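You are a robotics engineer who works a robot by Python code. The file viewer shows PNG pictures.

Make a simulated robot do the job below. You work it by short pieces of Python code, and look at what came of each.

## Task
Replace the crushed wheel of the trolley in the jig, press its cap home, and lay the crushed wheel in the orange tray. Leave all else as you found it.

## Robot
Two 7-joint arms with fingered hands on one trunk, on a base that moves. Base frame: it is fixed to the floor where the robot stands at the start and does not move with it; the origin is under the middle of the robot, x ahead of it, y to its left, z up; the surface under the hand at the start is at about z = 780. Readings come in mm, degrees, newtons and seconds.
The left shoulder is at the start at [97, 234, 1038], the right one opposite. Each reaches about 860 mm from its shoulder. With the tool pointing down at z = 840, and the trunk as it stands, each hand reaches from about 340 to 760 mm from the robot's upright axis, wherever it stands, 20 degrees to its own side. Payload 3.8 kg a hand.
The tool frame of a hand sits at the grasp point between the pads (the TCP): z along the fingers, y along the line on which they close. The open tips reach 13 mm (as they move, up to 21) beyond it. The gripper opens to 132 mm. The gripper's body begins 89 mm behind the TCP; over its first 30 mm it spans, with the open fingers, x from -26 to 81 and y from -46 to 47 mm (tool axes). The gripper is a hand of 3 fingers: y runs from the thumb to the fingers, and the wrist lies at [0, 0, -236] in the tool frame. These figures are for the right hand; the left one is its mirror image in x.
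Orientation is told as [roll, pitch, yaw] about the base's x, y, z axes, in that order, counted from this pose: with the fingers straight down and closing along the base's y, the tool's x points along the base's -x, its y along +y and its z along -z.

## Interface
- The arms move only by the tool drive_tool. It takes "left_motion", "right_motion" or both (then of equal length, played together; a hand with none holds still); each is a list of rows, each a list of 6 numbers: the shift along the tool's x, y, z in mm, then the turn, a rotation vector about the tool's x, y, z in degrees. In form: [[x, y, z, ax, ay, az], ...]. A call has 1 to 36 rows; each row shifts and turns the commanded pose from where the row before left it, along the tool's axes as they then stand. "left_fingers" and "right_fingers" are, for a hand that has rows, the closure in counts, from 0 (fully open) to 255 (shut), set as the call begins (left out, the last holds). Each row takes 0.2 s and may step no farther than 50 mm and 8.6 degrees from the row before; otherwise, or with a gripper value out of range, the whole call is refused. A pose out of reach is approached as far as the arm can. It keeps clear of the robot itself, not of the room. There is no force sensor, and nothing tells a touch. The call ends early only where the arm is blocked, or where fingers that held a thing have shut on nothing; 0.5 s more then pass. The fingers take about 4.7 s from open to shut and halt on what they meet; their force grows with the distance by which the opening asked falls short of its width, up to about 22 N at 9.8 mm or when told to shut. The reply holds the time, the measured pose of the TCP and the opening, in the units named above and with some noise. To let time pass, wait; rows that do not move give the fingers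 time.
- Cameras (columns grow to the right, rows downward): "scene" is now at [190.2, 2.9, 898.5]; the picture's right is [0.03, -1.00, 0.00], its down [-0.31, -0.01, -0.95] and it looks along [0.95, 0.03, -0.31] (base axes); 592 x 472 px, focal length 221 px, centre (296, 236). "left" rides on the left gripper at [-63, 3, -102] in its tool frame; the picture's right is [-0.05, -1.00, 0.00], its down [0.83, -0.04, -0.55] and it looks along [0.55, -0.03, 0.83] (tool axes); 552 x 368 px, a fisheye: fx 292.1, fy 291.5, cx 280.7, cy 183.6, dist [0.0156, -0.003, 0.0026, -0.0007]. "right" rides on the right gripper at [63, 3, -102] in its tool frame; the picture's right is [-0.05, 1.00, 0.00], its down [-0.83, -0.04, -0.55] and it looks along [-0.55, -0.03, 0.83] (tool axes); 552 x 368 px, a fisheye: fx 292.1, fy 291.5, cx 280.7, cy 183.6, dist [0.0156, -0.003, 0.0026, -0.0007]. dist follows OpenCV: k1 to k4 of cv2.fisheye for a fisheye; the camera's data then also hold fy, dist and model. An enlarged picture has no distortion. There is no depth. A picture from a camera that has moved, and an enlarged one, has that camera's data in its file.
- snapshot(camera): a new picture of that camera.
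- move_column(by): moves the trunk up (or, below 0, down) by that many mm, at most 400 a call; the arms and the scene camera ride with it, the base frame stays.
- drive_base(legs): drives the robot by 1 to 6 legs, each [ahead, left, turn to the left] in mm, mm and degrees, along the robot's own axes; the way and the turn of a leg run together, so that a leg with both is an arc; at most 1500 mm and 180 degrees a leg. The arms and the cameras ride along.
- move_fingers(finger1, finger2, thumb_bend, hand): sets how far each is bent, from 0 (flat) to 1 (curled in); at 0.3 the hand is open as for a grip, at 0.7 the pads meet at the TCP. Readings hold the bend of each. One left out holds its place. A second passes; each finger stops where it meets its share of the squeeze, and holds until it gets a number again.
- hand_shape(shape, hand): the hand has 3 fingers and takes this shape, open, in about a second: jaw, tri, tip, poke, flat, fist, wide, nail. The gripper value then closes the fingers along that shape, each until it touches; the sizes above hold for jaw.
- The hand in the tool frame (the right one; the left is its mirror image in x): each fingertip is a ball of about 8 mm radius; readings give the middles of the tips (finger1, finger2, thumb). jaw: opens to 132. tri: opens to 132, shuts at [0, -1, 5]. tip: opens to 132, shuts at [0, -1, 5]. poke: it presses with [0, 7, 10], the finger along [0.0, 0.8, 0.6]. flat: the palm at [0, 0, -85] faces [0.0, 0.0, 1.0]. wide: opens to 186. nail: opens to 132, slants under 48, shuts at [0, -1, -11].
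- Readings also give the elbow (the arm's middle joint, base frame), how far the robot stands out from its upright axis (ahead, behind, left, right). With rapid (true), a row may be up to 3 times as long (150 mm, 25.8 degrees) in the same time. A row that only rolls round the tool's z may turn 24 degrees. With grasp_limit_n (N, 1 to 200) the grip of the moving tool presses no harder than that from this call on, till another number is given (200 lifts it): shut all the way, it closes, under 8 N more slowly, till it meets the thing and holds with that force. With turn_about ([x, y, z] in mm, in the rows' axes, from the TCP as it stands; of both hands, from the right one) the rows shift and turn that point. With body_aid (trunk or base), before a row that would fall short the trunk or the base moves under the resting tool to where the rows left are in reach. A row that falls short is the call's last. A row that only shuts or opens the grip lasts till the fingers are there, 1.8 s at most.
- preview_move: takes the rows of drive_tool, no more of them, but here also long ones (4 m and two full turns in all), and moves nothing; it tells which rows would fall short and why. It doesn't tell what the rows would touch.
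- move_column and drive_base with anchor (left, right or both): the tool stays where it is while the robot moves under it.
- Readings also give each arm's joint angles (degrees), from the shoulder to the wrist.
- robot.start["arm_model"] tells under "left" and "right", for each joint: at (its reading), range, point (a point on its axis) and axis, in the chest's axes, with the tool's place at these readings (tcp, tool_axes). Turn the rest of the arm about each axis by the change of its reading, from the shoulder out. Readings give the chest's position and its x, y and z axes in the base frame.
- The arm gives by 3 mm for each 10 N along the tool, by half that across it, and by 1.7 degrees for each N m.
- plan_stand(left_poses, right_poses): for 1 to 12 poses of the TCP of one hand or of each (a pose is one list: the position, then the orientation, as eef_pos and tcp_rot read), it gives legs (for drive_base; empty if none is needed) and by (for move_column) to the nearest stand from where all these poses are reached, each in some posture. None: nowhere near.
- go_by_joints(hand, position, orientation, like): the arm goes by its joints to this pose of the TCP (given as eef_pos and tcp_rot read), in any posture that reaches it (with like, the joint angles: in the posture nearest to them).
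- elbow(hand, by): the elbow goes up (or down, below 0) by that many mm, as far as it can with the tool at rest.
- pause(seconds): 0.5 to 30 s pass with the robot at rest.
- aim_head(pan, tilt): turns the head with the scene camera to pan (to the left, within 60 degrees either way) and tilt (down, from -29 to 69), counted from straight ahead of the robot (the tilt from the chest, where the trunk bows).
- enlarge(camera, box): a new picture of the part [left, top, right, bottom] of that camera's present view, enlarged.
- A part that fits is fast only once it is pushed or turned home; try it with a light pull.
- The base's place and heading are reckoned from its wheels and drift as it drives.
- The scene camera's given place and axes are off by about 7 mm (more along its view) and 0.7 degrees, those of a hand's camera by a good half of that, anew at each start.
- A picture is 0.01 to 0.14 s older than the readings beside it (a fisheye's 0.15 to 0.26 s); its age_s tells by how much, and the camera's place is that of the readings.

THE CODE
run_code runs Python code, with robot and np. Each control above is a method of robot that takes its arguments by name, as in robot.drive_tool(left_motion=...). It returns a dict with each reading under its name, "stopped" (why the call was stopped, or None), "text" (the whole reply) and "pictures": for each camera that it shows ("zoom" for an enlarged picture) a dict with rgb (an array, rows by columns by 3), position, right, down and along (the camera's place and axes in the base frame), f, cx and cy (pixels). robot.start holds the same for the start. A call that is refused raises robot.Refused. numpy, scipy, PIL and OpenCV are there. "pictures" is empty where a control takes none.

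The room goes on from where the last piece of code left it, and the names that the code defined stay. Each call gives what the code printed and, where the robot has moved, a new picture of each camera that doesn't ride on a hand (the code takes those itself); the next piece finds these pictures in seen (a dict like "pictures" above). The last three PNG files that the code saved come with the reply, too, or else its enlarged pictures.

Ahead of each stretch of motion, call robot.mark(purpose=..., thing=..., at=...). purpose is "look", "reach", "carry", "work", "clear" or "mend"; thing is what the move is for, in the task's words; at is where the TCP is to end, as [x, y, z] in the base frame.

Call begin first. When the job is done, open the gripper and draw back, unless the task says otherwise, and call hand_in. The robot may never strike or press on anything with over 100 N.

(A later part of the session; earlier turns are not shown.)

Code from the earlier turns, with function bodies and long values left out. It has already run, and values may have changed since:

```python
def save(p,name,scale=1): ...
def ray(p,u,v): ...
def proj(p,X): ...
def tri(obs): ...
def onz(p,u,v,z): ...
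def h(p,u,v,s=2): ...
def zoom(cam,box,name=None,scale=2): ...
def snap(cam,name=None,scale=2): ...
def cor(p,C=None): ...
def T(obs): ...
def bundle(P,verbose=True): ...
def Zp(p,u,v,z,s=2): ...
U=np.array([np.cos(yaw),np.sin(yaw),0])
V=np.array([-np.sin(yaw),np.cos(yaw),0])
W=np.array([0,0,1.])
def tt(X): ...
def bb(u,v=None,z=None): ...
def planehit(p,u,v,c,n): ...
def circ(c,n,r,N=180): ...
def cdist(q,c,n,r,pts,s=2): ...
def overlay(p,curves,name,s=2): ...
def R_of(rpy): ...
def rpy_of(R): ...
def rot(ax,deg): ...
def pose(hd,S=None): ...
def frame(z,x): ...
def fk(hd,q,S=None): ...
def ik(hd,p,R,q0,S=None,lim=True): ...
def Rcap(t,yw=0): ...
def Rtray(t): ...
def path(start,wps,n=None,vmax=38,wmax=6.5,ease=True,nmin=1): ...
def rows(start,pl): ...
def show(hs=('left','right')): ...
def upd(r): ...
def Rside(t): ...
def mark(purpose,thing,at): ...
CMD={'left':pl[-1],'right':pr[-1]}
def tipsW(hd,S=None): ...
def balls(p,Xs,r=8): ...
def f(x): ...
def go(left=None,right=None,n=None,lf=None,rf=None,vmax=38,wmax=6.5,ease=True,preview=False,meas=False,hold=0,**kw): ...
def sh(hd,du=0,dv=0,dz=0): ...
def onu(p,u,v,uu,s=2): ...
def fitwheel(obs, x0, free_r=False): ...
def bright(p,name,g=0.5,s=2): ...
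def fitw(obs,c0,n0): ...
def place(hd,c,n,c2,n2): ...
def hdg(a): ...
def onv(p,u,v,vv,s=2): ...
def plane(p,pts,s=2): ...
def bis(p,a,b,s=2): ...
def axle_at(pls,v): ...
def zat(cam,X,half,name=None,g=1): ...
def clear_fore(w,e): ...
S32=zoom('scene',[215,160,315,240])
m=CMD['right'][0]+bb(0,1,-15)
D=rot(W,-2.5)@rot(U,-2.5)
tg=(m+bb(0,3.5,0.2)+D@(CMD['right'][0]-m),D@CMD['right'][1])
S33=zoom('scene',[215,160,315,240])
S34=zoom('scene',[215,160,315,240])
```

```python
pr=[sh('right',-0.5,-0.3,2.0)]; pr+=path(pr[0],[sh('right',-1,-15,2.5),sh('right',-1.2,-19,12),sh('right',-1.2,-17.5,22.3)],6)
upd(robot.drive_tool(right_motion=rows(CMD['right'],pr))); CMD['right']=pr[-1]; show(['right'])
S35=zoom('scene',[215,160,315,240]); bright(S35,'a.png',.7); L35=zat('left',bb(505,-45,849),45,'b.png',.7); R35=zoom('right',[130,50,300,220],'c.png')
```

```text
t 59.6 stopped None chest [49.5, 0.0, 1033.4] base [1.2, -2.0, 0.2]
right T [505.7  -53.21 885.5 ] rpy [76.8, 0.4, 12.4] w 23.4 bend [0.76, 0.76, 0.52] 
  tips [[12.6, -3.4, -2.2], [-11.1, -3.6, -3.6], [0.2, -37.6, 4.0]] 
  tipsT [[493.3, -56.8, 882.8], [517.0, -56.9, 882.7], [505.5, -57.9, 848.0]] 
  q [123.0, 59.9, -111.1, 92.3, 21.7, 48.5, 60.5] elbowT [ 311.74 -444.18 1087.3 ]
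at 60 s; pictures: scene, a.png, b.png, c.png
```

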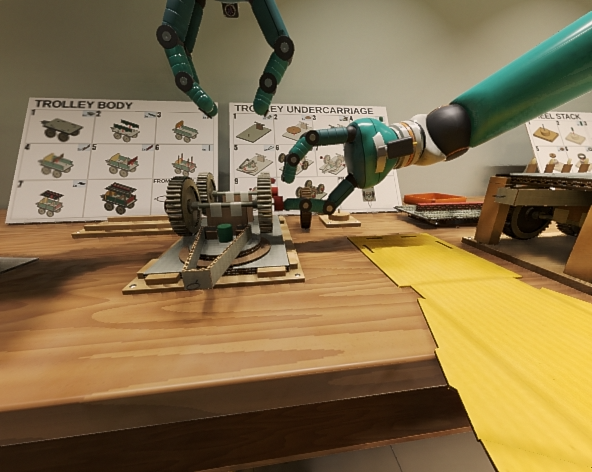

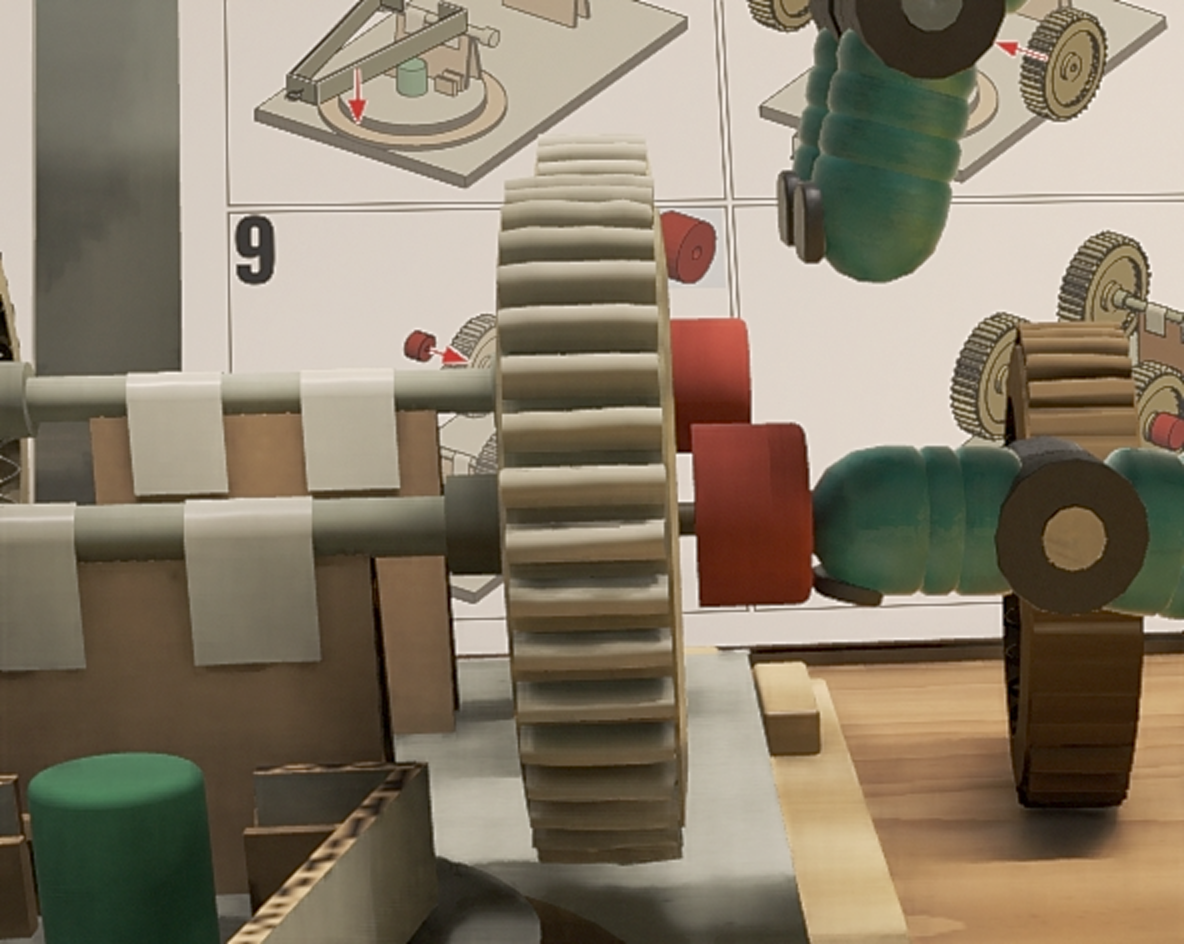

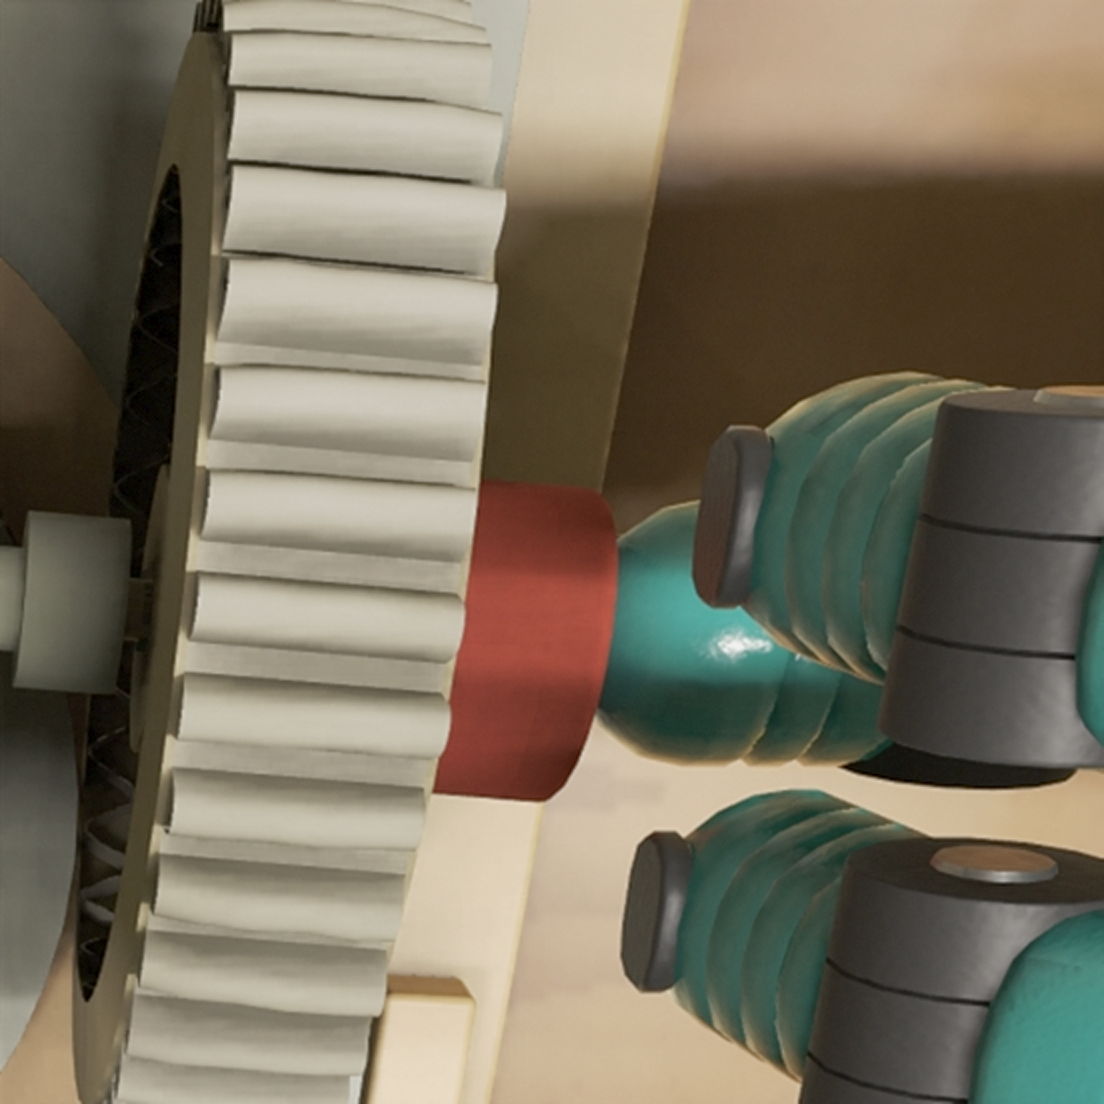

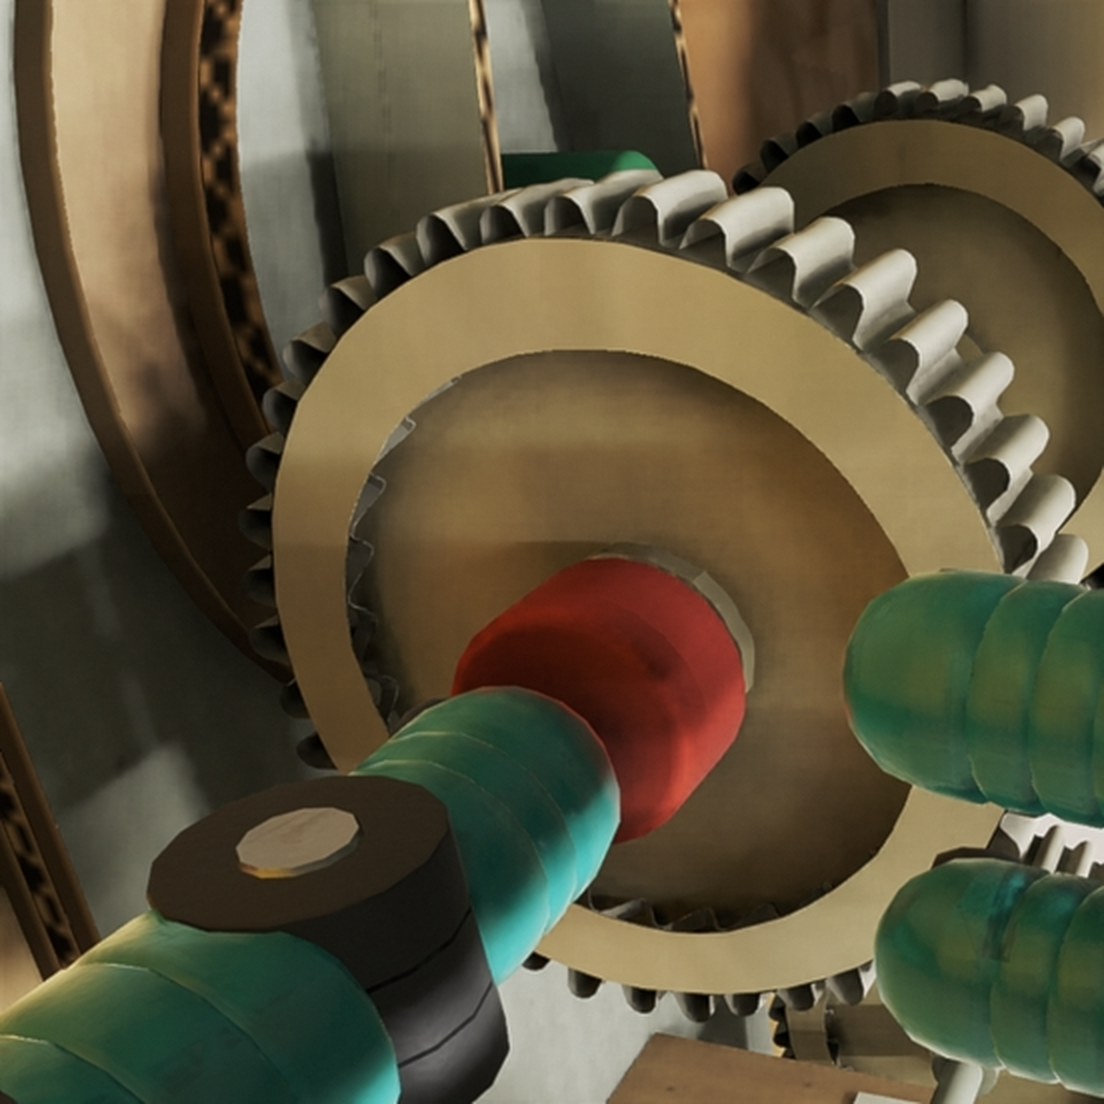

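```python
go(right=[sh('right',-0.4,5.5,0.3)],n=5,ease=False)
S36=zoom('scene',[215,160,315,240]); bright(S36,'a.png',.7); L36=zat('left',bb(505,-45,849),45,'b.png',.7); S36b=zoom('scene',[110,150,330,300],'c.png')
```

```text
right err [ 1.14 -1.99 -0.58] [-0.6  -0.27 -0.29]
t 61.5 stopped None chest [50.5, -1.3, 1034.0] base [1.2, -2.1, 0.2]
right T [505.81 -50.08 885.6 ] rpy [76.6, 0.0, 12.1] w 22.4 bend [0.76, 0.76, 0.53] 
  tips [[12.6, -3.4, -2.2], [-11.1, -3.6, -3.6], [-0.1, -38.0, 4.6]] 
  tipsT [[493.4, -53.6, 882.8], [517.1, -53.9, 882.9], [506.1, -54.4, 847.6]] 
  q [123.1, 59.6, -110.8, 92.5, 21.8, 47.4, 60.5] elbowT [ 310.67 -439.64 1087.5 ]
at 61 s; pictures: scene, a.png, b.png, c.png
```

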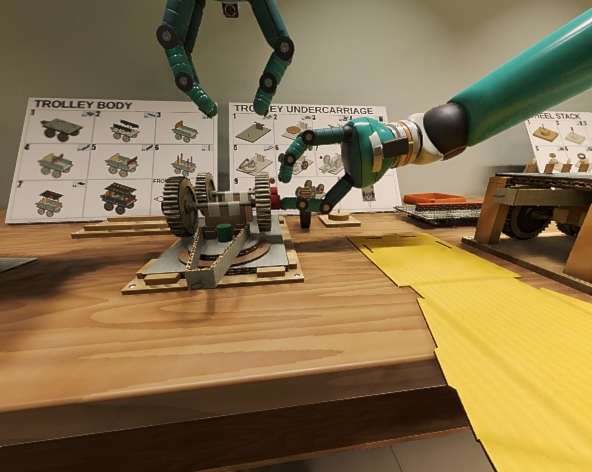

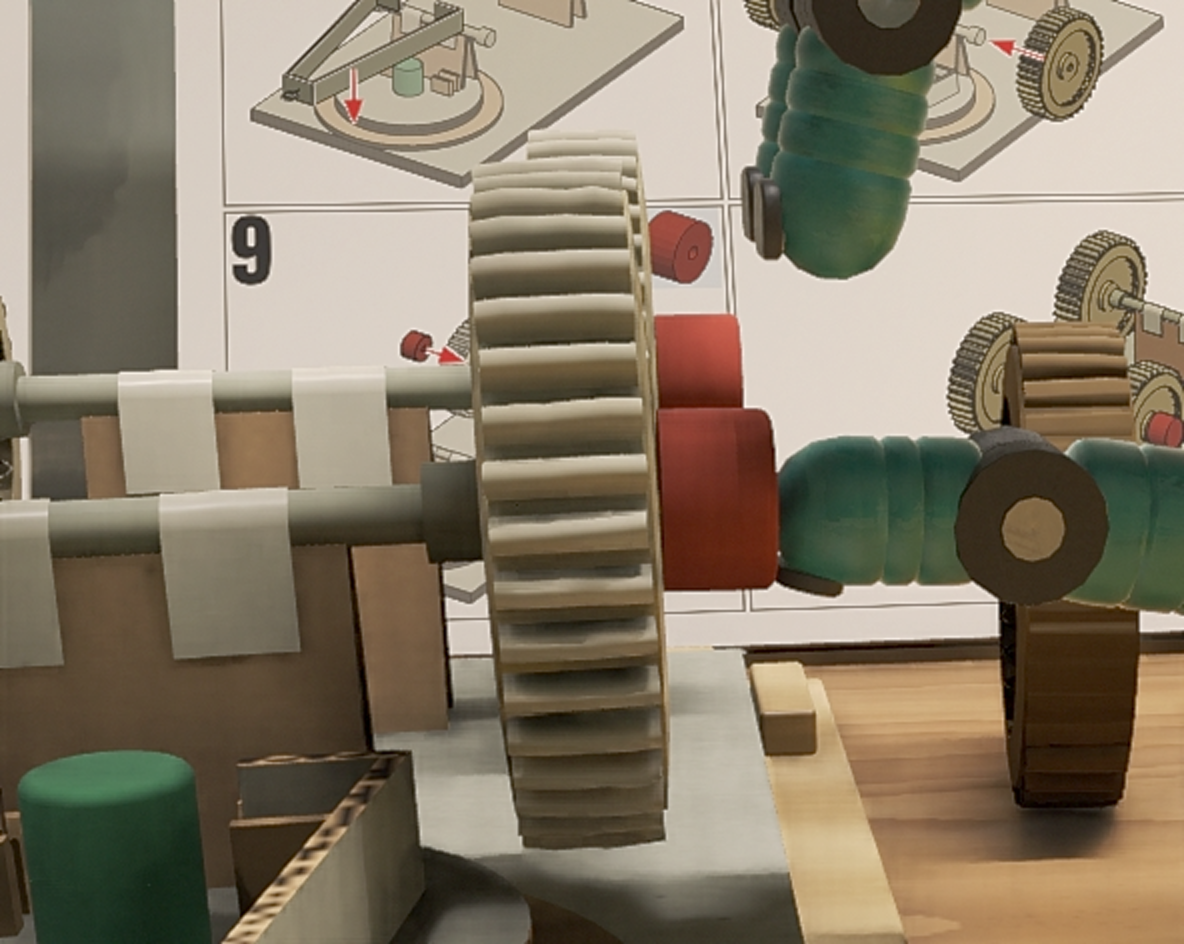

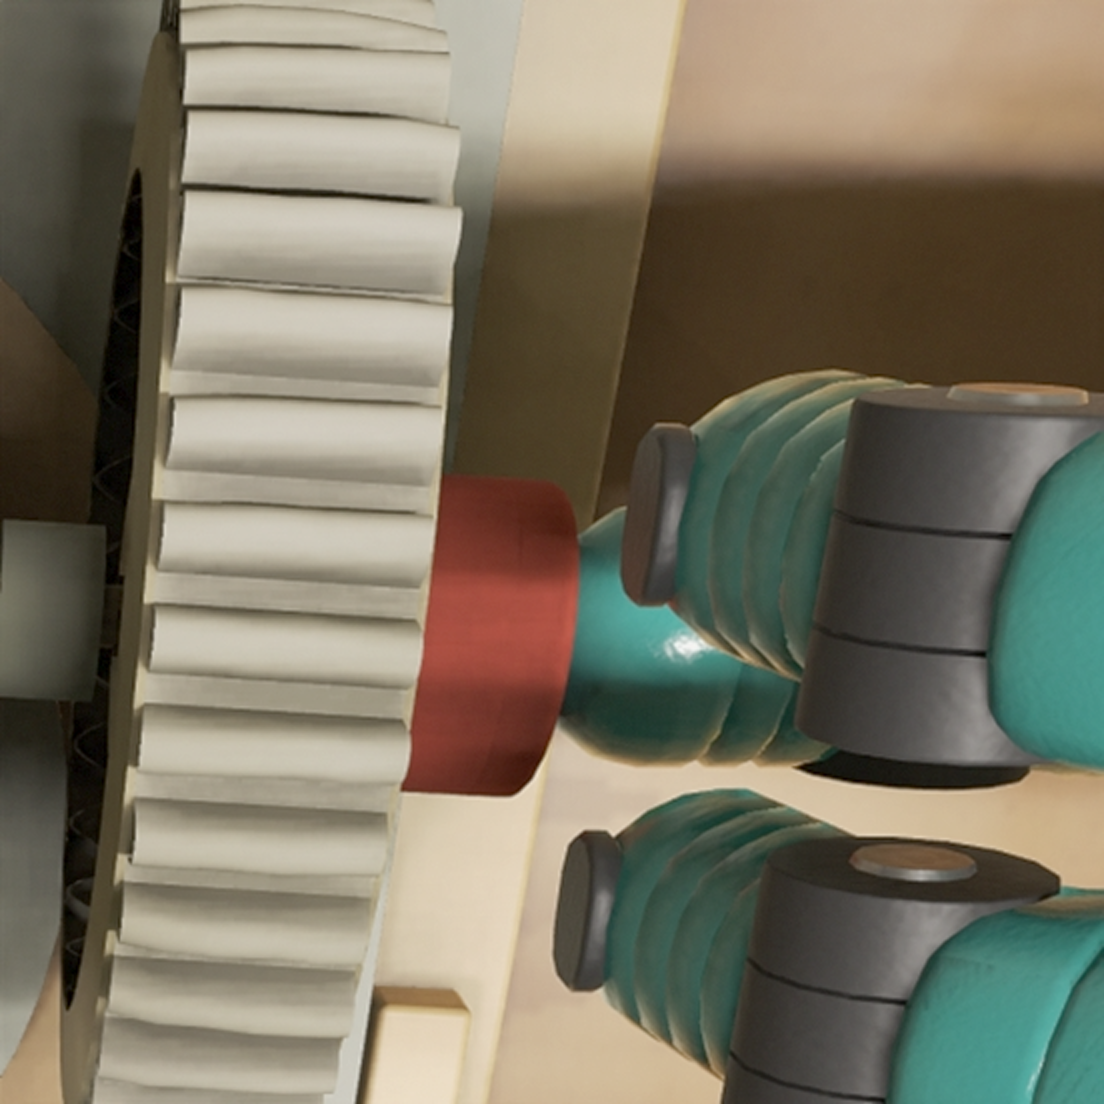

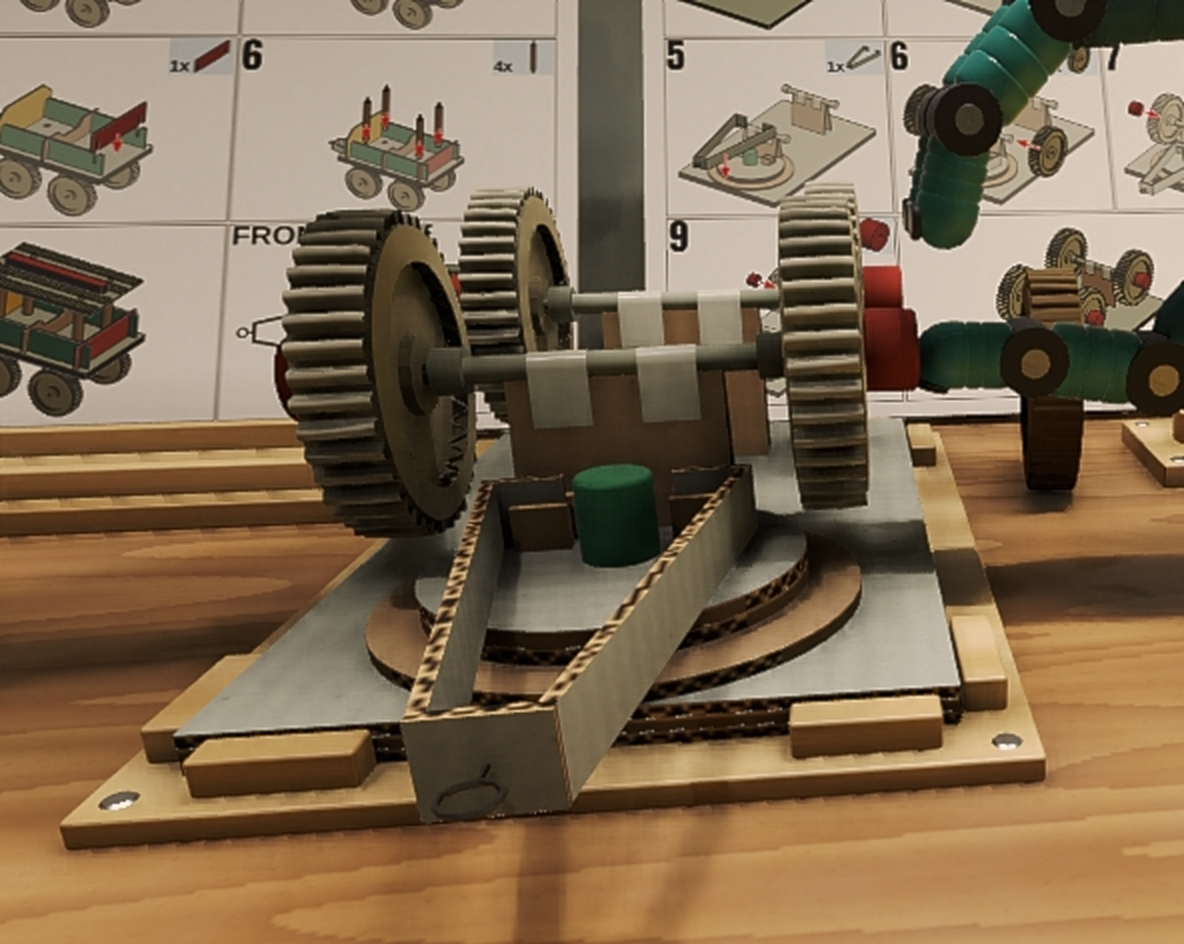

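```python
go(right=[sh('right',-0.3,3,-1.2)],n=3,ease=False,hold=1)
S37=zoom('scene',[215,160,315,240]); bright(S37,'a.png',.7); L37=zat('left',bb(505,-40,849),50,'b.png',.7); S37b=zoom('scene',[110,150,330,300],'c.png')
```

```text
right err [-0.4  -0.83 -0.18] [-0.3  -0.15 -0.29]
t 62.7 stopped None chest [50.4, -1.0, 1034.0] base [1.2, -2.0, 0.2]
right T [503.97 -45.93 884.8 ] rpy [76.9, 0.1, 12.1] w 20.5 bend [0.76, 0.76, 0.53] 
  tips [[12.6, -3.4, -2.2], [-11.1, -3.6, -3.6], [0.7, -36.2, 2.8]] 
  tipsT [[491.5, -49.4, 882.0], [515.3, -49.7, 882.1], [503.5, -51.4, 848.9]] 
  q [122.9, 59.3, -110.5, 92.7, 22.0, 47.1, 60.2] elbowT [ 313.39 -438.47 1086.7 ]
at 63 s; pictures: scene, a.png, b.png, c.png
```

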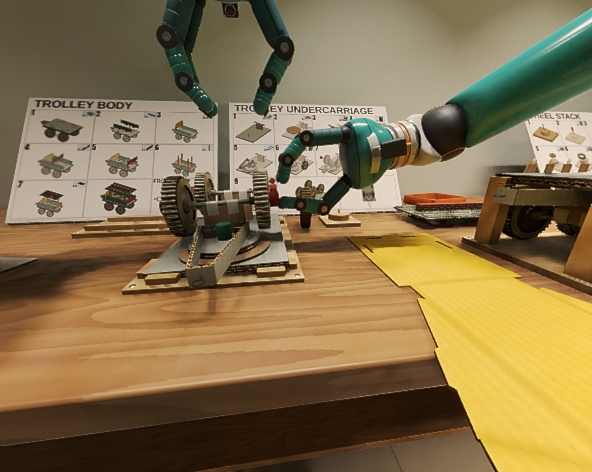

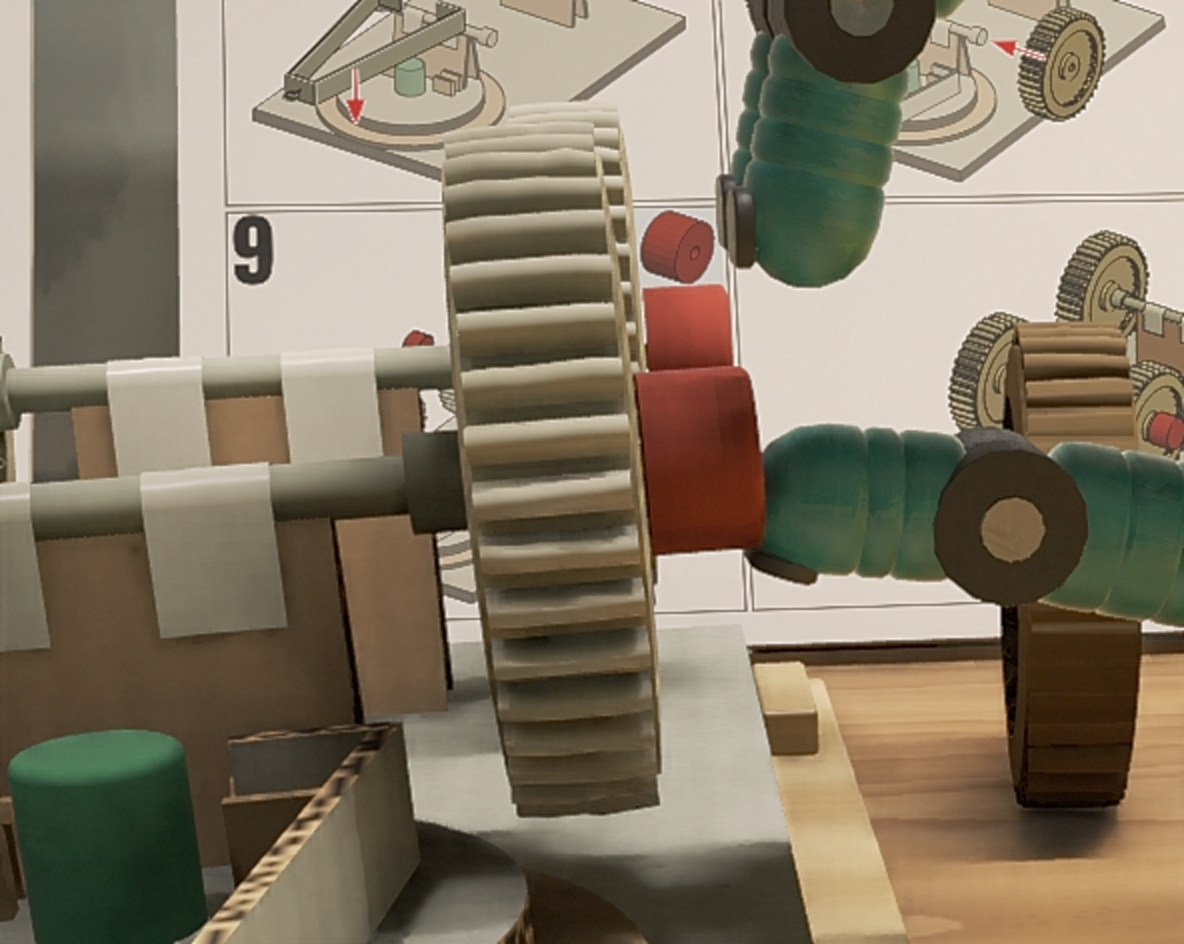

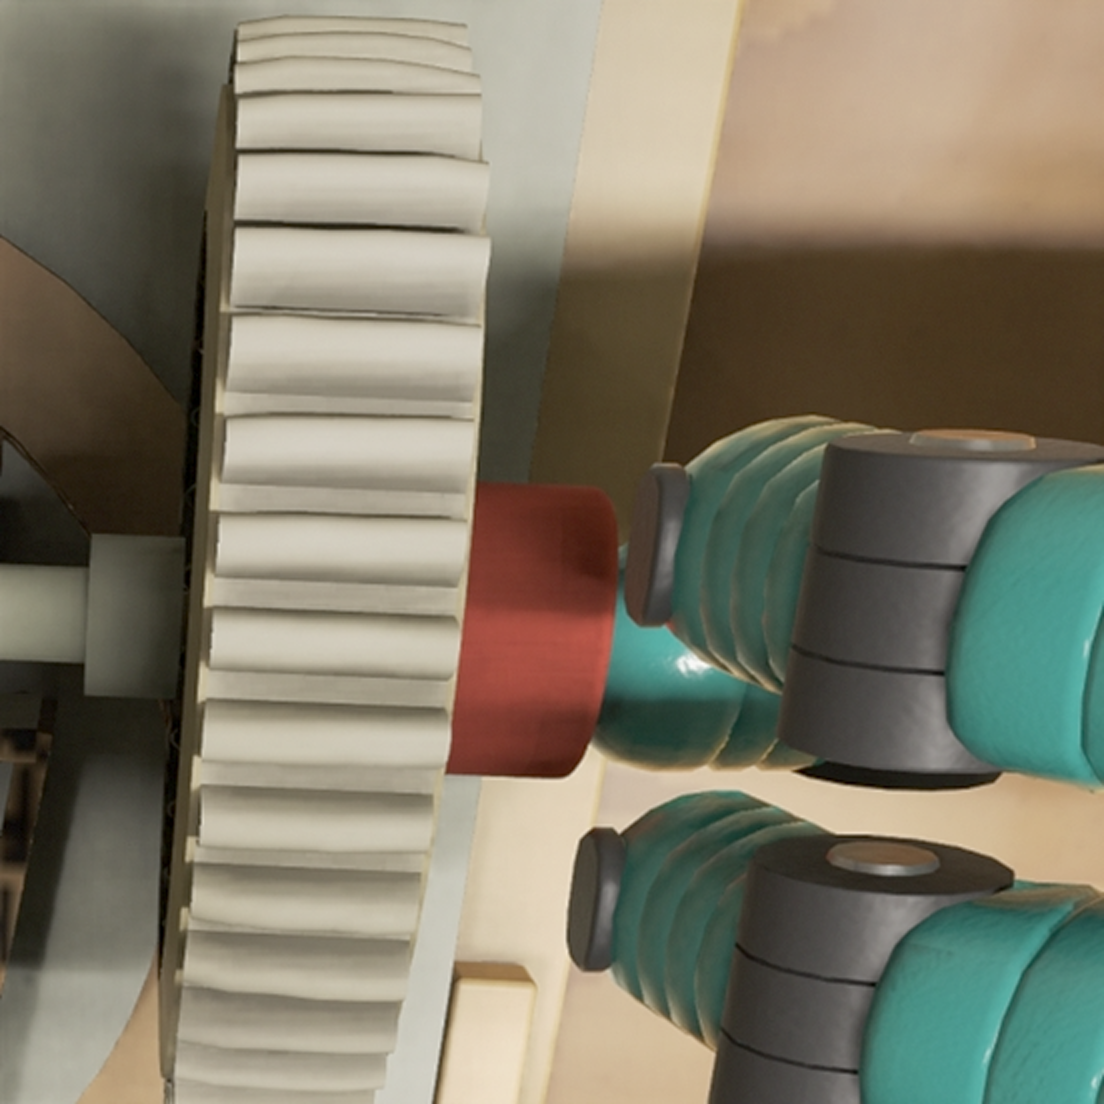

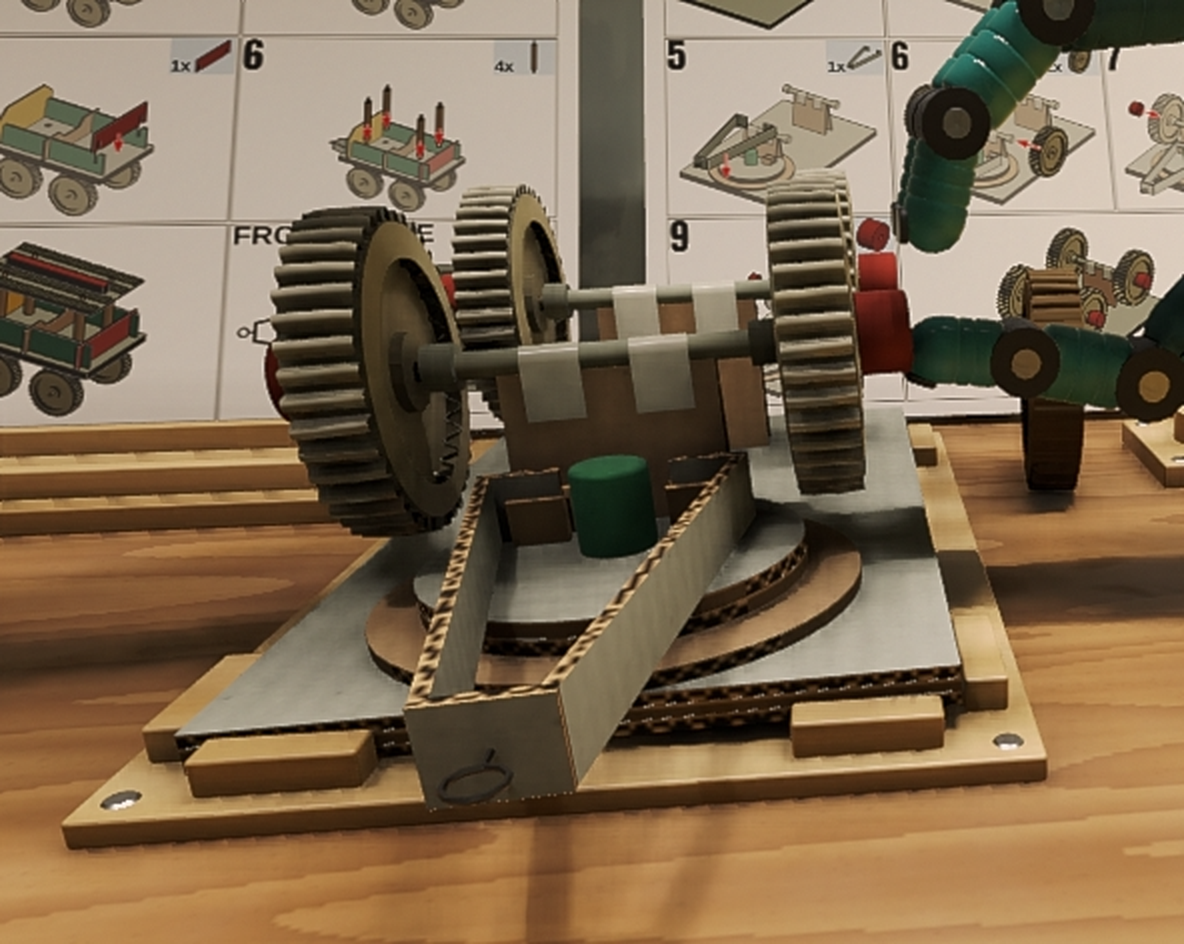

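```python
go(right=[sh('right',0.3,-4,1.0),sh('right',0.7,-8.5,0.5),sh('right',0.7,-12,0)],n=6,ease=False)
S38=zoom('scene',[215,160,315,240]); bright(S38,'a.png',.7); L38=zat('left',bb(505,-40,849),50,'b.png',.7); S38b=zoom('scene',[110,150,330,300],'c.png')
```

```text
right err [ 0.27  0.5  -1.18] [-0.01  0.06 -0.09]
t 64.2 stopped None chest [49.9, 0.3, 1032.7] base [1.2, -2.0, 0.2]
right T [505.34 -56.6  883.8 ] rpy [77.2, 0.3, 12.3] w 21.1 bend [0.76, 0.76, 0.53] 
  tips [[12.6, -3.4, -2.2], [-11.1, -3.6, -3.6], [0.3, -36.1, 3.4]] 
  tipsT [[492.9, -60.1, 881.0], [516.6, -60.3, 881.0], [505.1, -61.3, 847.8]] 
  q [122.3, 60.3, -110.7, 92.2, 21.5, 48.7, 60.2] elbowT [ 308.2  -441.67 1085.6 ]
at 64 s; pictures: scene, a.png, b.png, c.png
```

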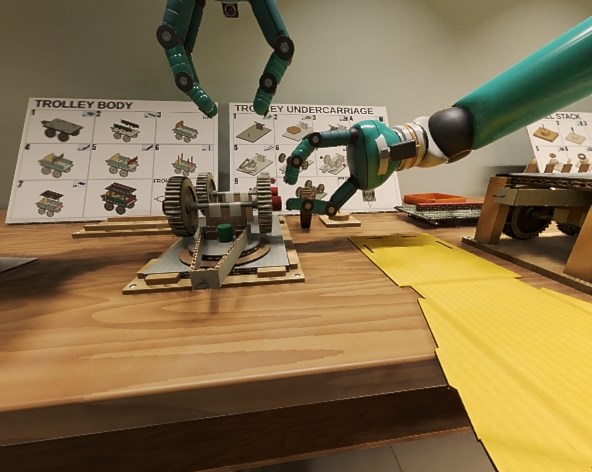

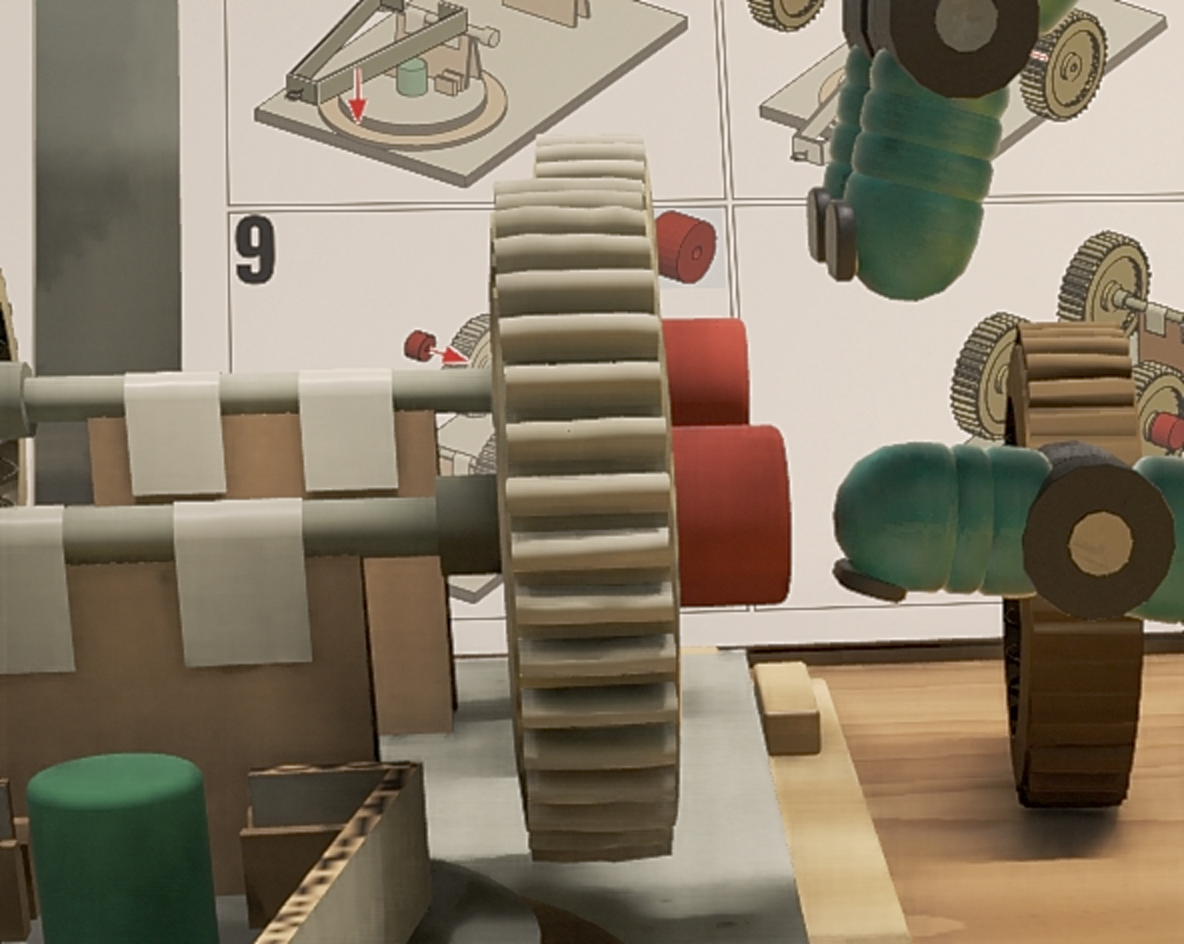

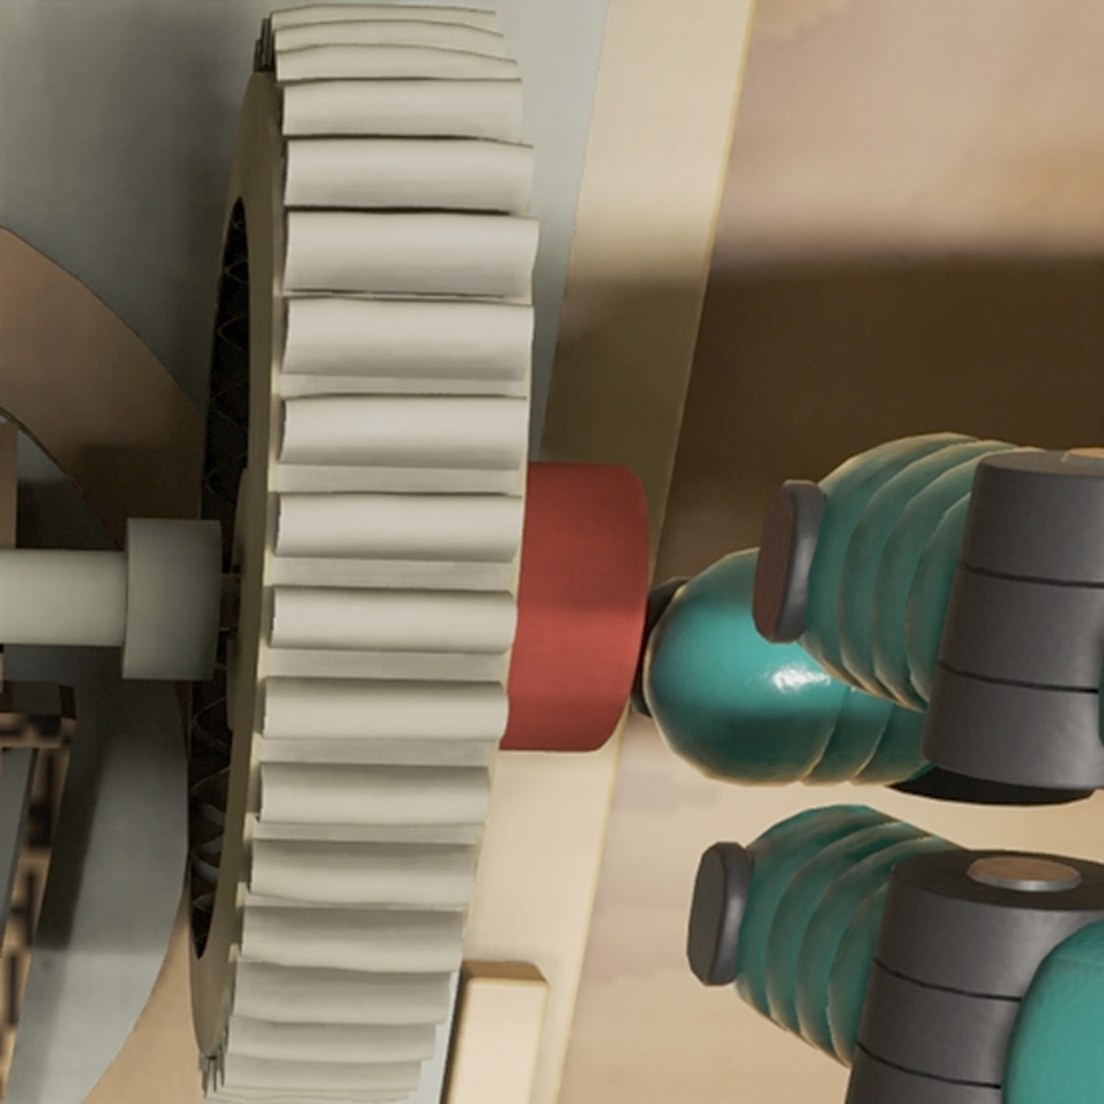

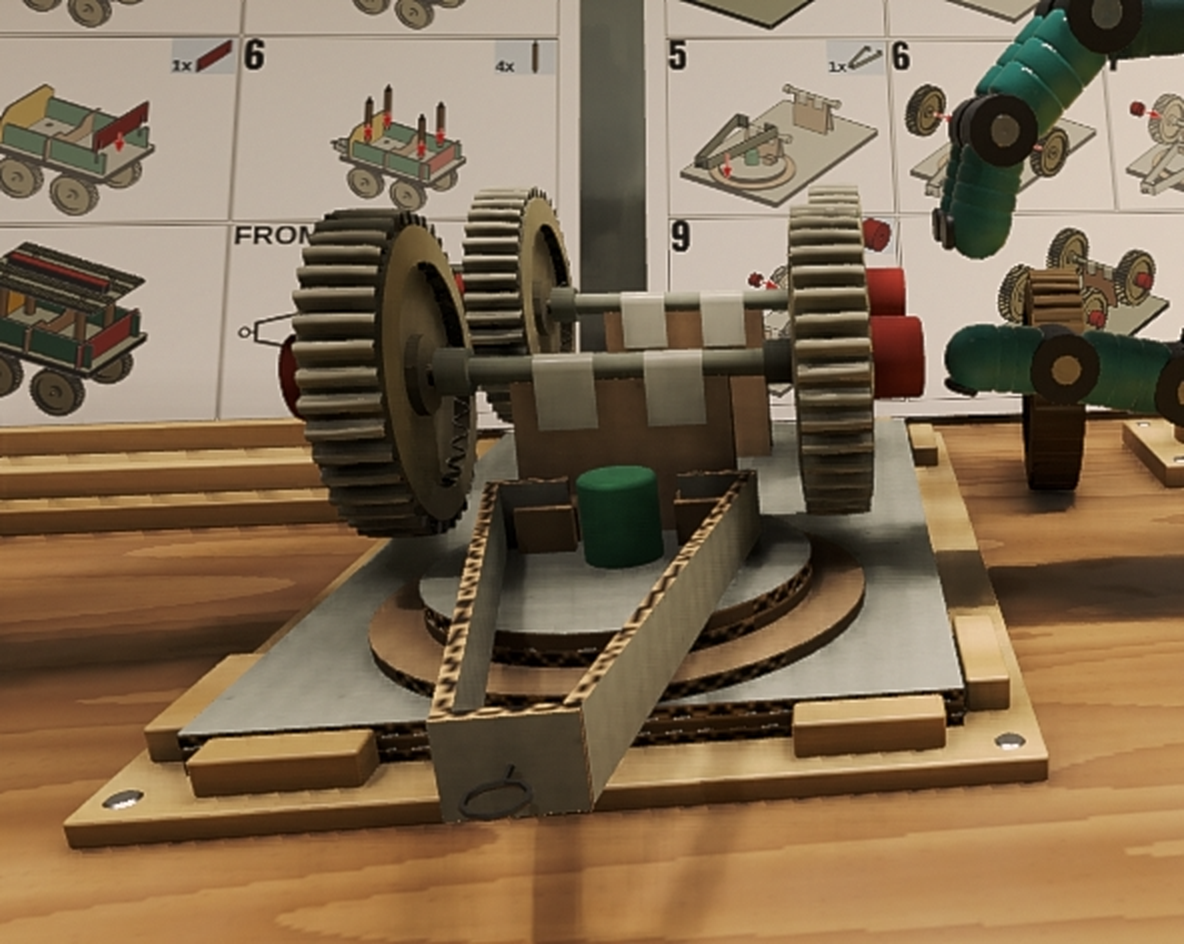

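```python
mark('work','cap',sh('right',3.4,14,-19.6)[0])
go(right=[sh('right',1.7,-1.5,-11),sh('right',3.3,1,-19.4),sh('right',3.3,16.2,-19.5)],n=7)
S39=zoom('scene',[215,160,315,240]); bright(S39,'a.png',.7); L39=zat('left',bb(505,-40,849),50,'b.png',.7); R39=zoom('right',[150,70,320,240],'c.png')
```

```text
right err [ 1.23  1.44 -0.68] [-0.01  0.06 -0.09]
t 65.9 stopped None chest [49.9, 0.3, 1032.7] base [1.2, -2.0, 0.2]
right T [509.6  -39.46 864.8 ] rpy [77.2, 0.3, 12.3] w 21.4 bend [0.76, 0.76, 0.53] 
  tips [[11.9, -2.4, -1.6], [-11.1, -3.6, -3.6], [0.3, -36.1, 3.4]] 
  tipsT [[497.8, -42.2, 862.9], [520.9, -43.2, 862.0], [509.3, -44.2, 828.8]] 
  q [119.8, 57.0, -109.4, 90.2, 21.7, 47.3, 58.9] elbowT [ 320.5  -430.43 1070.1 ]
at 66 s; pictures: scene, a.png, b.png, c.png
```

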